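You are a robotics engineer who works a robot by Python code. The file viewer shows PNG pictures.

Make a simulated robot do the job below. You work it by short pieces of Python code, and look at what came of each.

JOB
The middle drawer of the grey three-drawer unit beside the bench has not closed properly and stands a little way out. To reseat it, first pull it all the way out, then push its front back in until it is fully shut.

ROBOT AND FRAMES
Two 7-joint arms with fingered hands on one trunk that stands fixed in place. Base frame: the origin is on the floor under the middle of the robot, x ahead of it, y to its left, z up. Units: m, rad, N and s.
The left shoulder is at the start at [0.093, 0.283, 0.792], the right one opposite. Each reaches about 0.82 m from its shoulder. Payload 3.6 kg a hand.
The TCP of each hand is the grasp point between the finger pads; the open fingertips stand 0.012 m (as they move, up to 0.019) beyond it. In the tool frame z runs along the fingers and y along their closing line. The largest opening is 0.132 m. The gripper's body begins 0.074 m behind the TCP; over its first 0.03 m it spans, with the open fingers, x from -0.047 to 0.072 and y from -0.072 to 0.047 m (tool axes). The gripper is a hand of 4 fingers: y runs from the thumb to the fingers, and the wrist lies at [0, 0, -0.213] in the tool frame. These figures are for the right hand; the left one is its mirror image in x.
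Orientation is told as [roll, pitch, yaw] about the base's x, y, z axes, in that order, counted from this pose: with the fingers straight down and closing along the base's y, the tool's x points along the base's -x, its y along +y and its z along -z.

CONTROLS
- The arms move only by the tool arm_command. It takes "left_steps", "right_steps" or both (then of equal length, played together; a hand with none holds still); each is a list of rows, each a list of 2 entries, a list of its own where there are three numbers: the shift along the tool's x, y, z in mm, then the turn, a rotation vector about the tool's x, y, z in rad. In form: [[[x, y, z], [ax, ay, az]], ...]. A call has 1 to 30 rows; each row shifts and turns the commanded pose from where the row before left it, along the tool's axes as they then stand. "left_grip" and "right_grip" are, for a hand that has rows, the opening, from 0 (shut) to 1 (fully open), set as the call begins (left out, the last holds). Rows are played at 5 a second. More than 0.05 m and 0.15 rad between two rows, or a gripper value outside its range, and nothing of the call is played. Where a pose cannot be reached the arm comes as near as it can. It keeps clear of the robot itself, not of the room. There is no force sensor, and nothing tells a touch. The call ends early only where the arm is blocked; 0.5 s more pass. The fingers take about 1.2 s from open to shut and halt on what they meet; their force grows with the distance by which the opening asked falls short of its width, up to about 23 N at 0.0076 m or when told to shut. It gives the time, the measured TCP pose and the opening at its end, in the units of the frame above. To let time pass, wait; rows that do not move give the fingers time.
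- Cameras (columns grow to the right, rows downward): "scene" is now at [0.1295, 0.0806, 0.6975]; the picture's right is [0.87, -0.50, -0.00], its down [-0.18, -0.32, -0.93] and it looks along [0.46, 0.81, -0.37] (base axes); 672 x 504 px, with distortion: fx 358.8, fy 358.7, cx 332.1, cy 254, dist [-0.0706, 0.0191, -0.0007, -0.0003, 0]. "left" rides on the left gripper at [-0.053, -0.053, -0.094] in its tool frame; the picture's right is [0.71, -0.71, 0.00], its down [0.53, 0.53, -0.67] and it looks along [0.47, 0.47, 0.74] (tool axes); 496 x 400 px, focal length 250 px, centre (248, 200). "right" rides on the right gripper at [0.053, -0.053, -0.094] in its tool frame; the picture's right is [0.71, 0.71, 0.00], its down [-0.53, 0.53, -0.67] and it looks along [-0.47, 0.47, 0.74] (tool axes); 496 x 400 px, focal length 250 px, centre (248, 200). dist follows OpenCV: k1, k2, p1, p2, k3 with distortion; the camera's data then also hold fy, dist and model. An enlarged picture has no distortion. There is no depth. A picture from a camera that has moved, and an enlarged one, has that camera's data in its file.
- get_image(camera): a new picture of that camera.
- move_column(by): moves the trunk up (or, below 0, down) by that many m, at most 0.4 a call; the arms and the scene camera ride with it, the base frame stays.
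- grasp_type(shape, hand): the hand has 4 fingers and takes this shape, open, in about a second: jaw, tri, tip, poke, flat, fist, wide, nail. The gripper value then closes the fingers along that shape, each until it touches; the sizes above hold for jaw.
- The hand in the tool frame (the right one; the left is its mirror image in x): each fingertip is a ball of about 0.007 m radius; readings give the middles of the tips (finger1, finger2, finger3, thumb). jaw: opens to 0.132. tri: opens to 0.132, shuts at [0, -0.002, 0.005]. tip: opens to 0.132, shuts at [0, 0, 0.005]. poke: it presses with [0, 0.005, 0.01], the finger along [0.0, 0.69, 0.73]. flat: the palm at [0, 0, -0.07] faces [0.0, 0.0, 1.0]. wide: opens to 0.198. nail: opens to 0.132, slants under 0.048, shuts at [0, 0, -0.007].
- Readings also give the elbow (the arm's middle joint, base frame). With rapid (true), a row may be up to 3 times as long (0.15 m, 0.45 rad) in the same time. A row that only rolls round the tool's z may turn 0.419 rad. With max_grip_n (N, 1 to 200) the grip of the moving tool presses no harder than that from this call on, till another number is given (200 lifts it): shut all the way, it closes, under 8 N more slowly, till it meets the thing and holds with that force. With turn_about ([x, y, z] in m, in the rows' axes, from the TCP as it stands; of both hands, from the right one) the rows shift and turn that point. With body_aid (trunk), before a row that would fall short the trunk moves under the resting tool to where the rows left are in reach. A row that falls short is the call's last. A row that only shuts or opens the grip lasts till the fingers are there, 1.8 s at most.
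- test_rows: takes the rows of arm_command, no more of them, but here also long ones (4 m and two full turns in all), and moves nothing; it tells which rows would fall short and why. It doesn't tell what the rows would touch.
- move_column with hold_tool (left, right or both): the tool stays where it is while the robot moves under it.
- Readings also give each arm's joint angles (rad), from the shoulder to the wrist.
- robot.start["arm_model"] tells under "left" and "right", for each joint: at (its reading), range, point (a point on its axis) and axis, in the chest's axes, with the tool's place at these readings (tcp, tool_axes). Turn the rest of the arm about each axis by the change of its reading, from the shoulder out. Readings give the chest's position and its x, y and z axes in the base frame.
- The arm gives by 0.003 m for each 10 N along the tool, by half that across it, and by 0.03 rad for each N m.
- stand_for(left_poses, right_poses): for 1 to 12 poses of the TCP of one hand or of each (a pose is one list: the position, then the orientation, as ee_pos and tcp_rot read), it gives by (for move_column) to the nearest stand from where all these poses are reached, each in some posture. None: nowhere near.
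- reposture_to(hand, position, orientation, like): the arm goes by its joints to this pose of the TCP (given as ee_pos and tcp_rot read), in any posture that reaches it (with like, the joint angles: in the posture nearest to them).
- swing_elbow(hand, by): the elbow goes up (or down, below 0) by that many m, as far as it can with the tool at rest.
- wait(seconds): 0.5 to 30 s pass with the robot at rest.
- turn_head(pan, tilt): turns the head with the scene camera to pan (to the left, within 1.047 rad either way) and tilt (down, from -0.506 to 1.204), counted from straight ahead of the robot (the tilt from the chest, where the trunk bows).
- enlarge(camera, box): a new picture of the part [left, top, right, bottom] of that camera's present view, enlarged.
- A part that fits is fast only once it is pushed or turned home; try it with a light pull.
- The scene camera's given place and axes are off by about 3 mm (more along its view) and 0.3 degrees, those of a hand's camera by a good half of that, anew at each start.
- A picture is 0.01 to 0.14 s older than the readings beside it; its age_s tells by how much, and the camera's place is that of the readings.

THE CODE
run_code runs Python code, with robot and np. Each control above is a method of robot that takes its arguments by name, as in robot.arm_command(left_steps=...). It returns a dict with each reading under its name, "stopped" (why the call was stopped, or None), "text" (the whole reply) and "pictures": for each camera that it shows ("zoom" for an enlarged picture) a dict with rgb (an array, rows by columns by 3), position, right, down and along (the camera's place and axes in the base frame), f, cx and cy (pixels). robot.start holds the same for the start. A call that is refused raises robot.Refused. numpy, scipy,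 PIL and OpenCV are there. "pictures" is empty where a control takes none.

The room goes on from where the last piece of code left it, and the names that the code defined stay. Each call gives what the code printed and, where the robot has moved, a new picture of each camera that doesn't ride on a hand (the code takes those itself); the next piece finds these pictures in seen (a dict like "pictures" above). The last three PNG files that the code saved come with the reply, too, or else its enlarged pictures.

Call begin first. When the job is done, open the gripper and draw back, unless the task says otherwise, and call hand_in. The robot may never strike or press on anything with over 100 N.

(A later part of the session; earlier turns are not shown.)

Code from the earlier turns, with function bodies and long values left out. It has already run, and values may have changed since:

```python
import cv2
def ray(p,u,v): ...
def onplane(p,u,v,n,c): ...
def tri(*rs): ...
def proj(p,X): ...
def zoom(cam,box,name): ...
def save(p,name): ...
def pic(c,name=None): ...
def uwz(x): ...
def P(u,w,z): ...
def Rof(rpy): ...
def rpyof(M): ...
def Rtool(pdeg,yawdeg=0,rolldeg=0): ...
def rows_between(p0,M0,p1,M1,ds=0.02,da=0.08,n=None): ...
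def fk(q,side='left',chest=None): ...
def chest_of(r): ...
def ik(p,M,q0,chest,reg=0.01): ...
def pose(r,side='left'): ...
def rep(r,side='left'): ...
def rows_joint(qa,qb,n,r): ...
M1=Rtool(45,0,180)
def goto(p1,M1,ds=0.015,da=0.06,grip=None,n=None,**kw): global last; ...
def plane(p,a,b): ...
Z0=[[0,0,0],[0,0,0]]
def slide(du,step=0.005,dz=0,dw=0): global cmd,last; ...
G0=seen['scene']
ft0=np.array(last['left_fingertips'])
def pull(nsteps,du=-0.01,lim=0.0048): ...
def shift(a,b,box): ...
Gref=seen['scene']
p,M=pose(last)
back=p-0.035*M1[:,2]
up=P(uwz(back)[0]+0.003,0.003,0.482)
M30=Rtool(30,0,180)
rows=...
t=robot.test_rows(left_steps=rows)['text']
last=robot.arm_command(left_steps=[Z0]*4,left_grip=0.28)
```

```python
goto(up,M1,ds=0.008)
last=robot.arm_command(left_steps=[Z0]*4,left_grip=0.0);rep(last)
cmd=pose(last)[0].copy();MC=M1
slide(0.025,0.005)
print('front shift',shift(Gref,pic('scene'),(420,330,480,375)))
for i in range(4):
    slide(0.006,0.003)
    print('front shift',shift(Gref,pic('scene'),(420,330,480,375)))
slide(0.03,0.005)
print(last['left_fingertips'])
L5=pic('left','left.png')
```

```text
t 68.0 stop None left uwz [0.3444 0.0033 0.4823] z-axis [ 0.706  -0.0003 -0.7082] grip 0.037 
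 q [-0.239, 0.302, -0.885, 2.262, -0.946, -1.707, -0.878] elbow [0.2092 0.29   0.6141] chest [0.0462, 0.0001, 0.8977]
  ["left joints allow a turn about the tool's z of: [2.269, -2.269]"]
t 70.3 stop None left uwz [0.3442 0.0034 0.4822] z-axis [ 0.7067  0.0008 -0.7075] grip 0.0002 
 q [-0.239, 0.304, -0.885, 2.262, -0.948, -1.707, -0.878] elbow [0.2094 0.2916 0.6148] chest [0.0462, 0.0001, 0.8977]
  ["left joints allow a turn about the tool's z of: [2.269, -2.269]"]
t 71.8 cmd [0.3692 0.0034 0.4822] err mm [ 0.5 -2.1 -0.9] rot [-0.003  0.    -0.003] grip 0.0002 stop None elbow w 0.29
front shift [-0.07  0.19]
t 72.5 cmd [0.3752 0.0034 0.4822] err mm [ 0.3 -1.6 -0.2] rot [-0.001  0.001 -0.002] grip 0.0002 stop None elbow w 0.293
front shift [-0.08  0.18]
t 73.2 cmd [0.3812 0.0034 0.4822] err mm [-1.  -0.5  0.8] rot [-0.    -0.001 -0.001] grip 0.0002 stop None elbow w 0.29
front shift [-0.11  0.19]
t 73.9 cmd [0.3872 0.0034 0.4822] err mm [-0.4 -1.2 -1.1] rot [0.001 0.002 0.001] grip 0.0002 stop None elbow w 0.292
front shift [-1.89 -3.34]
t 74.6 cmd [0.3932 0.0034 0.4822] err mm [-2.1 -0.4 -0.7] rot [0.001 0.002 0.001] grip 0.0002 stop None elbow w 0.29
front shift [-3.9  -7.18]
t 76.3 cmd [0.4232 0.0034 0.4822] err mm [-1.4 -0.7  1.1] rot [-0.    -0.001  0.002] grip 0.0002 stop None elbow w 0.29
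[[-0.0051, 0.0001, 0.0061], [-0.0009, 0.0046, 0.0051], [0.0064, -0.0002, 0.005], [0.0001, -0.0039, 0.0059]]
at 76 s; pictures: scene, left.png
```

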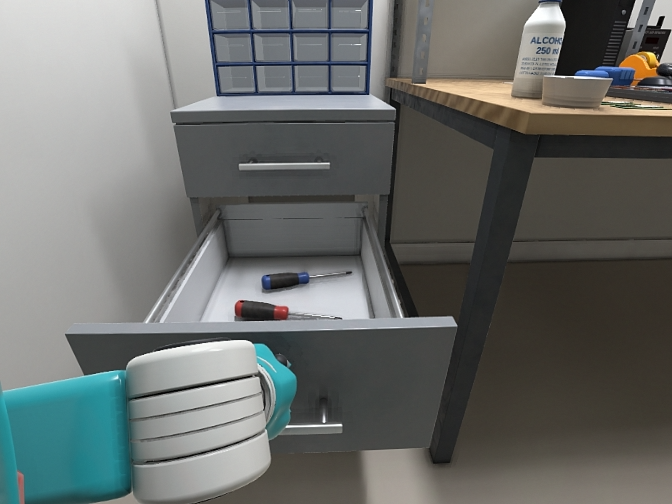

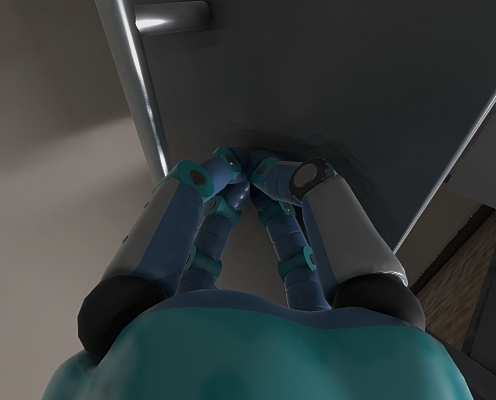

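```python
for i in range(9):
    e=slide(0.03,0.0075)
    if np.linalg.norm(e)>0.006 or last['stopped']: break
rep(last);print(last['left_fingertips'])
L5=pic('left','left.png')
```

```text
t 77.5 cmd [0.4532 0.0034 0.4822] err mm [-0.5 -1.8  0.9] rot [0.001 0.003 0.001] grip 0.0002 stop None elbow w 0.292
t 78.7 cmd [0.4832 0.0034 0.4822] err mm [-0.5 -2.3 -0.4] rot [-0.001  0.001 -0.   ] grip 0.0002 stop None elbow w 0.288
t 80.0 cmd [0.5132 0.0034 0.4822] err mm [-0.2 -1.9 -0.1] rot [-0.001  0.001 -0.001] grip 0.0002 stop None elbow w 0.286
t 81.2 cmd [0.5432 0.0034 0.4822] err mm [-2.1 -2.1  0.3] rot [0.002 0.001 0.002] grip 0.0002 stop None elbow w 0.284
t 82.4 cmd [0.5732 0.0034 0.4822] err mm [-0.9 -2.5 -0.4] rot [-0.001  0.002 -0.002] grip 0.0002 stop None elbow w 0.28
t 83.5 cmd [0.6032 0.0034 0.4822] err mm [-1.1 -3.2 -1.8] rot [ 0.001  0.002 -0.001] grip 0.0002 stop None elbow w 0.273
t 84.6 cmd [0.6332 0.0034 0.4822] err mm [ 0.2 -3.  -0.9] rot [-0.001  0.     0.001] grip 0.0002 stop None elbow w 0.27
t 85.7 cmd [0.6632 0.0034 0.4822] err mm [ 0.3 -3.4  0.5] rot [ 0.     0.003 -0.002] grip 0.0002 stop None elbow w 0.264
t 86.8 cmd [0.6932 0.0034 0.4822] err mm [-0.7 -3.5  0.5] rot [ 0.     0.001 -0.001] grip 0.0002 stop None elbow w 0.253
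t 86.8 stop None left uwz [ 0.6925 -0.0001  0.4827] z-axis [ 0.7066 -0.0005 -0.7076] grip 0.0002 
 q [0.211, 0.661, -0.192, 1.798, -0.089, -1.304, -1.138] elbow [0.4024 0.2531 0.6424] chest [0.0456, 0.0006, 0.8993]
  ["left joints allow a turn about the tool's z of: [3.491, -2.618]"]
[[-0.0051, 0.0001, 0.0061], [-0.0009, 0.0046, 0.0051], [0.0064, -0.0002, 0.005], [-0.0006, -0.005, 0.0044]]
at 87 s; pictures: scene, left.png
```

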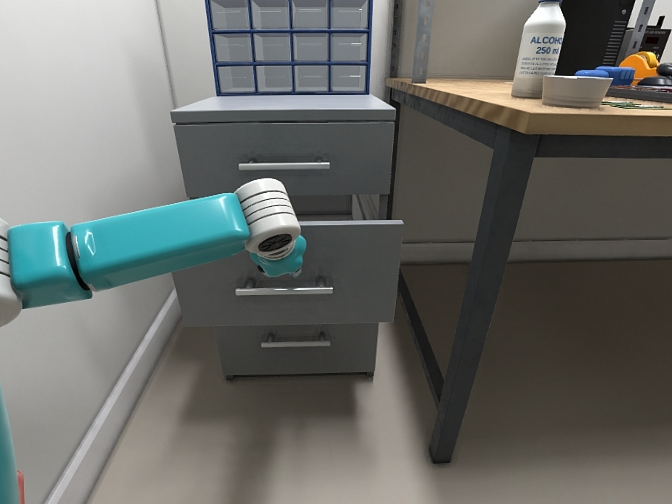

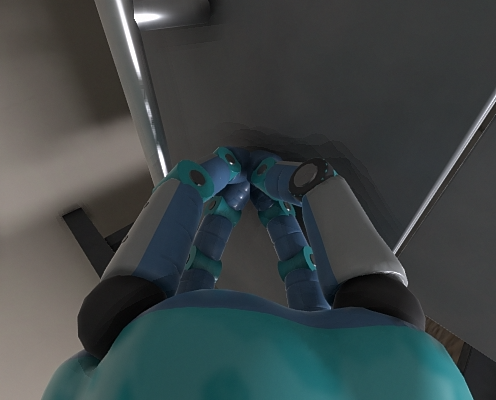

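```python
M25=Rtool(25,0,180)
goto(P(0.683,0.003,0.482),M1,ds=0.005)
goto(P(0.685,0.003,0.482),M25,da=0.06)
cmd=pose(last)[0].copy();MC=M25
row=[list(map(float,MC.T@P(0.01,0,0)*1000)),[0,0,0]]
t=robot.test_rows(left_steps=[row]*18)['text'];print(t)
if 'every row' in t:
  for i in range(9):
    e=slide(0.015,0.005)
    if np.linalg.norm(e)>0.005 or last['stopped']: break
rep(last);print(last['left_fingertips'])
L5=pic('left','left.png')
```

```text
t 87.6 stop None left uwz [0.6833 0.0026 0.4819] z-axis [ 0.7075  0.0004 -0.7067] grip 0.0002 
 q [0.192, 0.658, -0.195, 1.824, -0.101, -1.314, -1.129] elbow [0.3994 0.26   0.6439] chest [0.0457, 0.0006, 0.8993]
  ["left joints allow a turn about the tool's z of: [3.491, -2.618]"]
t 89.2 stop None left uwz [0.6844 0.0028 0.4814] z-axis [ 0.9055 -0.0016 -0.4243] grip 0.0002 
 q [0.129, 0.578, -0.297, 1.752, -0.621, -1.168, -0.873] elbow [0.3664 0.2578 0.6264] chest [0.0457, 0.0006, 0.8993]
  ["left joints allow a turn about the tool's z of: [3.665, -2.793]"]
every row is in reach
left fingertips at the last pose, as now bent (base frame): [[0.611, 0.62, 0.476], [0.615, 0.614, 0.477], [0.618, 0.616, 0.484], [0.613, 0.622, 0.483]]
t 90.0 cmd [0.6994 0.0028 0.4814] err mm [-0.3  0.   0.3] rot [ 0.002  0.005 -0.   ] grip 0.0002 stop None elbow w 0.257
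t 91.0 cmd [0.7144 0.0028 0.4814] err mm [-0.1  0.6  0.5] rot [ 0.002  0.004 -0.001] grip 0.0002 stop None elbow w 0.25
t 91.8 cmd [0.7294 0.0028 0.4814] err mm [ 0.1 -0.3 -0.2] rot [-0.001  0.005 -0.002] grip 0.0002 stop None elbow w 0.248
t 92.8 cmd [0.7444 0.0028 0.4814] err mm [-1.   0.1  1.3] rot [-0.001  0.005 -0.   ] grip 0.0002 stop None elbow w 0.243
t 93.6 cmd [0.7594 0.0028 0.4814] err mm [-1.9  0.1 -0.1] rot [-0.001  0.005 -0.002] grip 0.0002 stop None elbow w 0.238
t 94.6 cmd [0.7744 0.0028 0.4814] err mm [0.  0.9 0. ] rot [ 0.001  0.003 -0.003] grip 0.0002 stop None elbow w 0.23
t 95.4 cmd [0.7894 0.0028 0.4814] err mm [-1.5 -0.1  0.8] rot [ 0.002  0.003 -0.003] grip 0.0002 stop None elbow w 0.226
t 96.4 cmd [0.8044 0.0028 0.4814] err mm [-0.9  0.1  0.2] rot [ 0.     0.004 -0.002] grip 0.0002 stop None elbow w 0.218
t 97.4 cmd [0.8194 0.0028 0.4814] err mm [-0.4  0.4  0.8] rot [0.002 0.003 0.   ] grip 0.0002 stop None elbow w 0.211
t 97.4 stop None left uwz [0.819  0.0031 0.4822] z-axis [ 0.905   0.0008 -0.4253] grip 0.0002 
 q [0.394, 0.674, -0.236, 1.297, -0.463, -0.89, -0.887] elbow [0.441  0.211  0.6523] chest [0.0457, 0.0006, 0.8993]
  ["left joints allow a turn about the tool's z of: [3.491, -6.283]"]
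[[-0.0063, 0.0001, 0.0067], [-0.0009, 0.0046, 0.0051], [0.0064, -0.0002, 0.005], [-0.0007, -0.0049, 0.0051]]
at 97 s; pictures: scene, left.png
```

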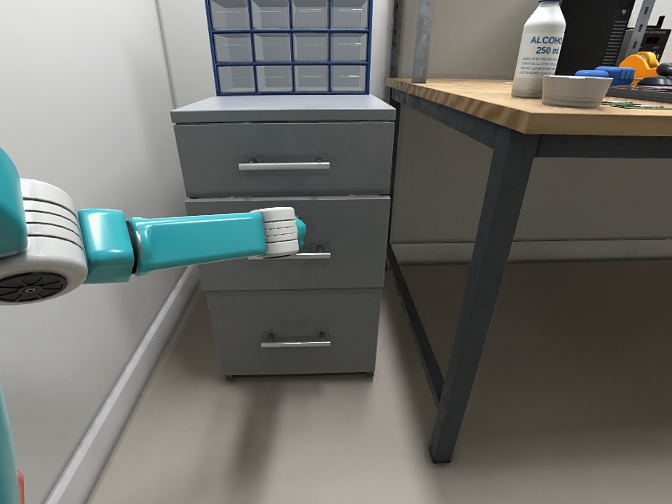

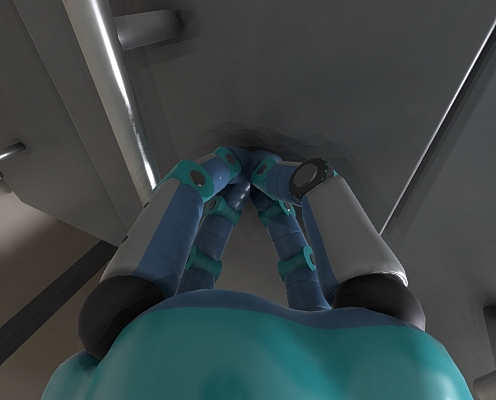

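```python
Gp=seen['scene']
for i in range(15):
    e=slide(0.003,0.003)
    g=pic('scene')
    ft=np.array(last['left_fingertips'])
    print('   handle px',shift(Gp,g,(312,243,338,264)),'unit',shift(G0,g,(200,60,400,180)),'tips z',ft[:,2])
    if e[0]<-0.0055 or last['stopped'] or ft[:,2].min()<-0.001: break
print(last['left_fingertips'])
L5=pic('left','left.png')
Zc=zoom('scene',[320,160,420,310],'zc.png')
```

```text
t 98.1 cmd [0.8224 0.0028 0.4814] err mm [ 0.1 -0.8  2.2] rot [-0.     0.002  0.   ] grip 0.0002 stop None elbow w 0.211
   handle px [-0.03 -3.6 ] unit [-0.02  0.13] tips z [0.0054 0.0051 0.005  0.0061]
t 98.9 cmd [0.8254 0.0028 0.4814] err mm [0.6 0.6 1.5] rot [-0.     0.002  0.   ] grip 0.0002 stop None elbow w 0.206
   handle px [-0.01 -3.59] unit [-0.02  0.15] tips z [0.0054 0.0051 0.005  0.0061]
t 99.4 cmd [0.8284 0.0028 0.4814] err mm [1.7 0.4 2.2] rot [-0.     0.002  0.   ] grip 0.0002 stop None elbow w 0.206
   handle px [-0.01 -3.6 ] unit [-0.02  0.14] tips z [0.0054 0.0051 0.005  0.0061]
t 100.1 cmd [0.8314 0.0028 0.4814] err mm [0.9 0.9 1. ] rot [0.002 0.003 0.   ] grip 0.0002 stop None elbow w 0.206
   handle px [-0.03 -3.6 ] unit [-0.02  0.14] tips z [0.0054 0.0051 0.005  0.0061]
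t 100.6 cmd [0.8344 0.0028 0.4814] err mm [ 0.8 -0.   0.9] rot [0.002 0.003 0.   ] grip 0.0002 stop None elbow w 0.204
   handle px [-0.03 -3.61] unit [-0.03  0.13] tips z [0.0054 0.0051 0.005  0.0061]
t 101.1 cmd [0.8374 0.0028 0.4814] err mm [-3.   0.1  1.9] rot [0.001 0.004 0.002] grip 0.0002 stop None elbow w 0.201
   handle px [-0.1  -3.45] unit [-0.    0.35] tips z [0.0059 0.0051 0.005  0.0052]
t 101.6 cmd [0.8404 0.0028 0.4814] err mm [-5.8  0.1  1.9] rot [0.001 0.004 0.002] grip 0.0002 stop None elbow w 0.201
   handle px [-0.18 -3.29] unit [0.08 0.72] tips z [0.0059 0.0051 0.005  0.0052]
[[-0.0062, -0.0003, 0.0059], [-0.0009, 0.0046, 0.0051], [0.0064, -0.0002, 0.005], [0.0003, -0.0029, 0.0052]]
{'position': array([0.1475, 0.0617, 0.7903]), 'right': array([ 0.6814, -0.7319, -0.0004]), 'down': array([-0.3495, -0.3248, -0.8788]), 'along': array([ 0.6431,  0.599 , -0.4771]), 'f': 1199.5, 'cx': 208.1, 'cy': 316.9, 'age_s': 0.027}
at 102 s; pictures: scene, left.png, zc.png
```

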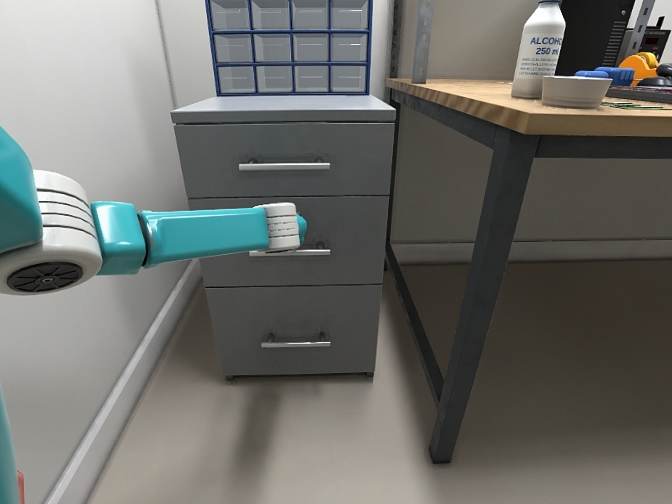

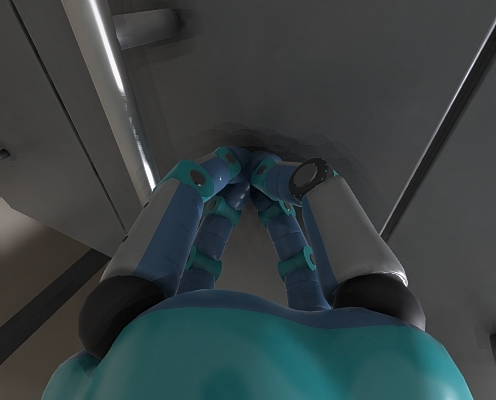

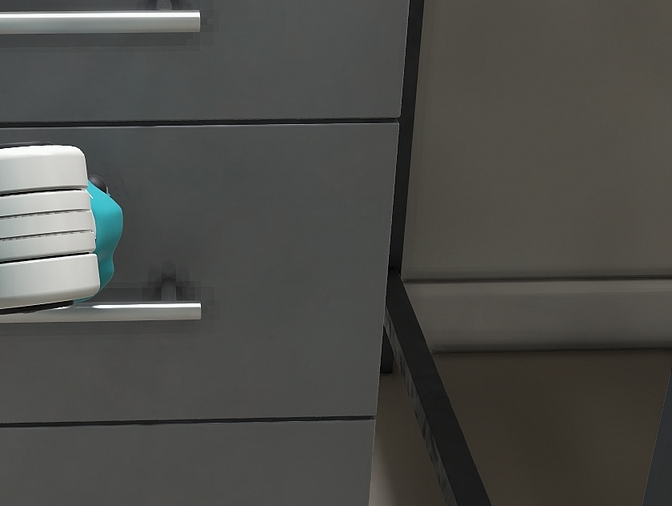

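```python
slide(-0.02,0.005)
goto(P(0.62,0.05,0.50),Rtool(40,0,180),ds=0.015)
last=robot.arm_command(left_steps=[Z0]*4,left_grip=1.0)
goto(P(0.52,0.06,0.46),Rtool(40,0,180),ds=0.015)
last=robot.wait(seconds=3);rep(last)
H=pic('scene')
print('unit shift px',shift(G0,H,(200,60,400,180)),'handle',shift(Gp,H,(312,243,338,264)))
Zc=zoom('scene',[160,90,420,300],'zc.png')
Zd=zoom('scene',[345,175,415,305],'zd.png')
L6=pic('left','left.png')
```

```text
t 102.8 cmd [0.8204 0.0028 0.4814] err mm [1.  0.6 2.5] rot [ 0.002  0.005 -0.001] grip 0.0002 stop None elbow w 0.209
t 106.1 stop None left uwz [0.62   0.0494 0.4981] z-axis [ 0.7706 -0.0013 -0.6373] grip 0.0002 
 q [-0.059, 0.679, -0.227, 2.098, -0.286, -1.346, -1.005] elbow [0.3496 0.3186 0.6504] chest [0.0456, 0.0006, 0.8993]
  ["left joints allow a turn about the tool's z of: [3.491, -2.269]"]
t 109.6 stop None left uwz [0.5188 0.06   0.4586] z-axis [ 0.7684  0.0027 -0.64  ] grip 0.1305 
 q [-0.225, 0.55, -0.414, 2.159, -0.588, -1.356, -0.888] elbow [0.2801 0.335  0.6409] chest [0.0455, 0.0006, 0.8993]
  ["left joints allow a turn about the tool's z of: [3.84, -2.094]"]
t 112.6 stop None left uwz [0.5192 0.0597 0.4588] z-axis [ 0.7693  0.0049 -0.6389] grip 0.1305 
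 q [-0.225, 0.552, -0.414, 2.159, -0.586, -1.356, -0.89] elbow [0.2801 0.335  0.6409] chest [0.0455, 0.0006, 0.8993]
unit shift px [0.01 0.23] handle [ 0.02 -3.53]
{'position': array([0.148 , 0.0621, 0.7901]), 'right': array([ 0.6814, -0.7319, -0.0005]), 'down': array([-0.3501, -0.3253, -0.8784]), 'along': array([ 0.6427,  0.5987, -0.4779]), 'f': 842.0, 'cx': 438.5, 'cy': 395.5, 'age_s': 0.039}
{'position': array([0.148 , 0.0621, 0.7901]), 'right': array([ 0.6814, -0.7319, -0.0005]), 'down': array([-0.3501, -0.3253, -0.8784]), 'along': array([ 0.6427,  0.5987, -0.4779]), 'f': 1385.8, 'cx': 149.7, 'cy': 307.2, 'age_s': 0.039}
at 113 s; pictures: scene, zc.png, zd.png, left.png
```

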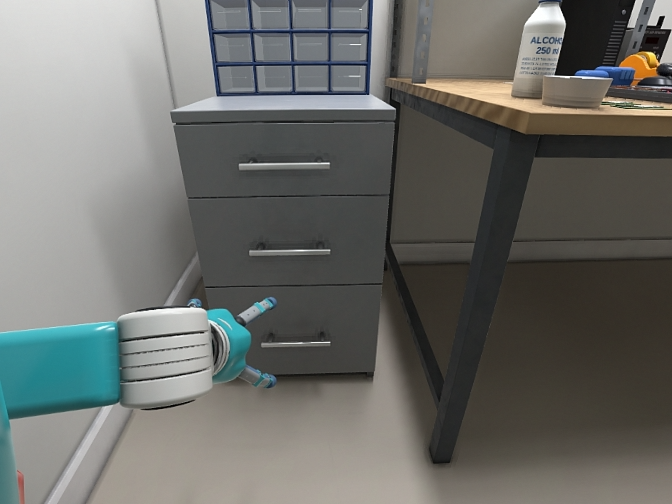

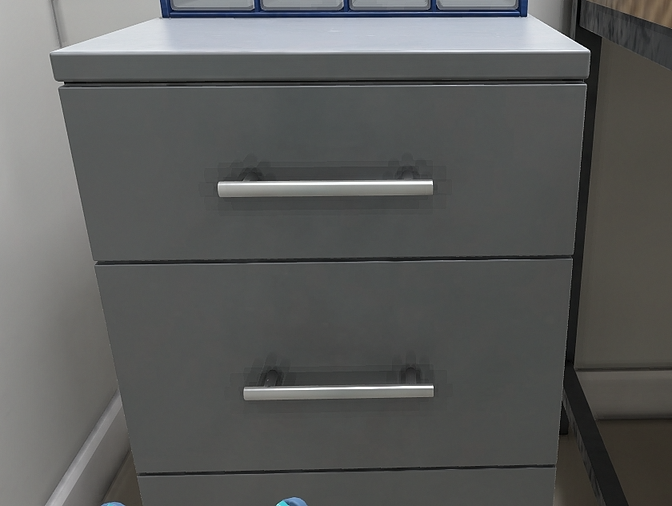

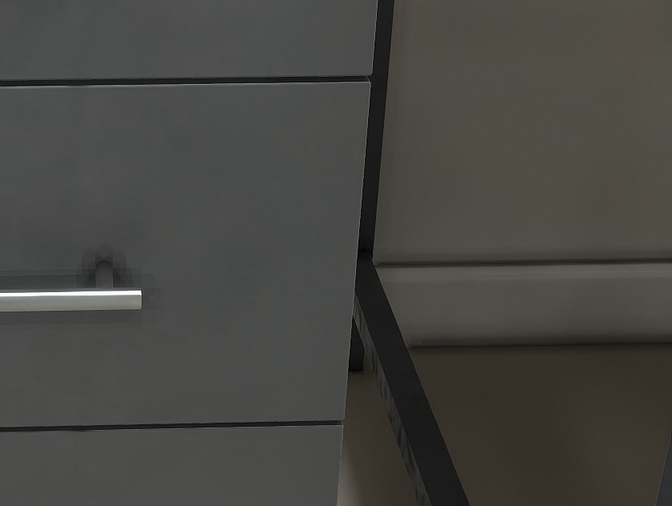

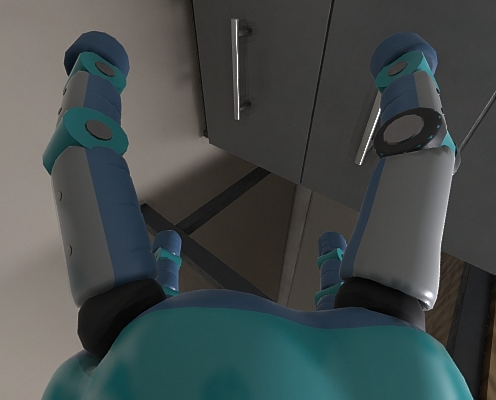

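Request:
hand_in()

```text
Handed in.
```

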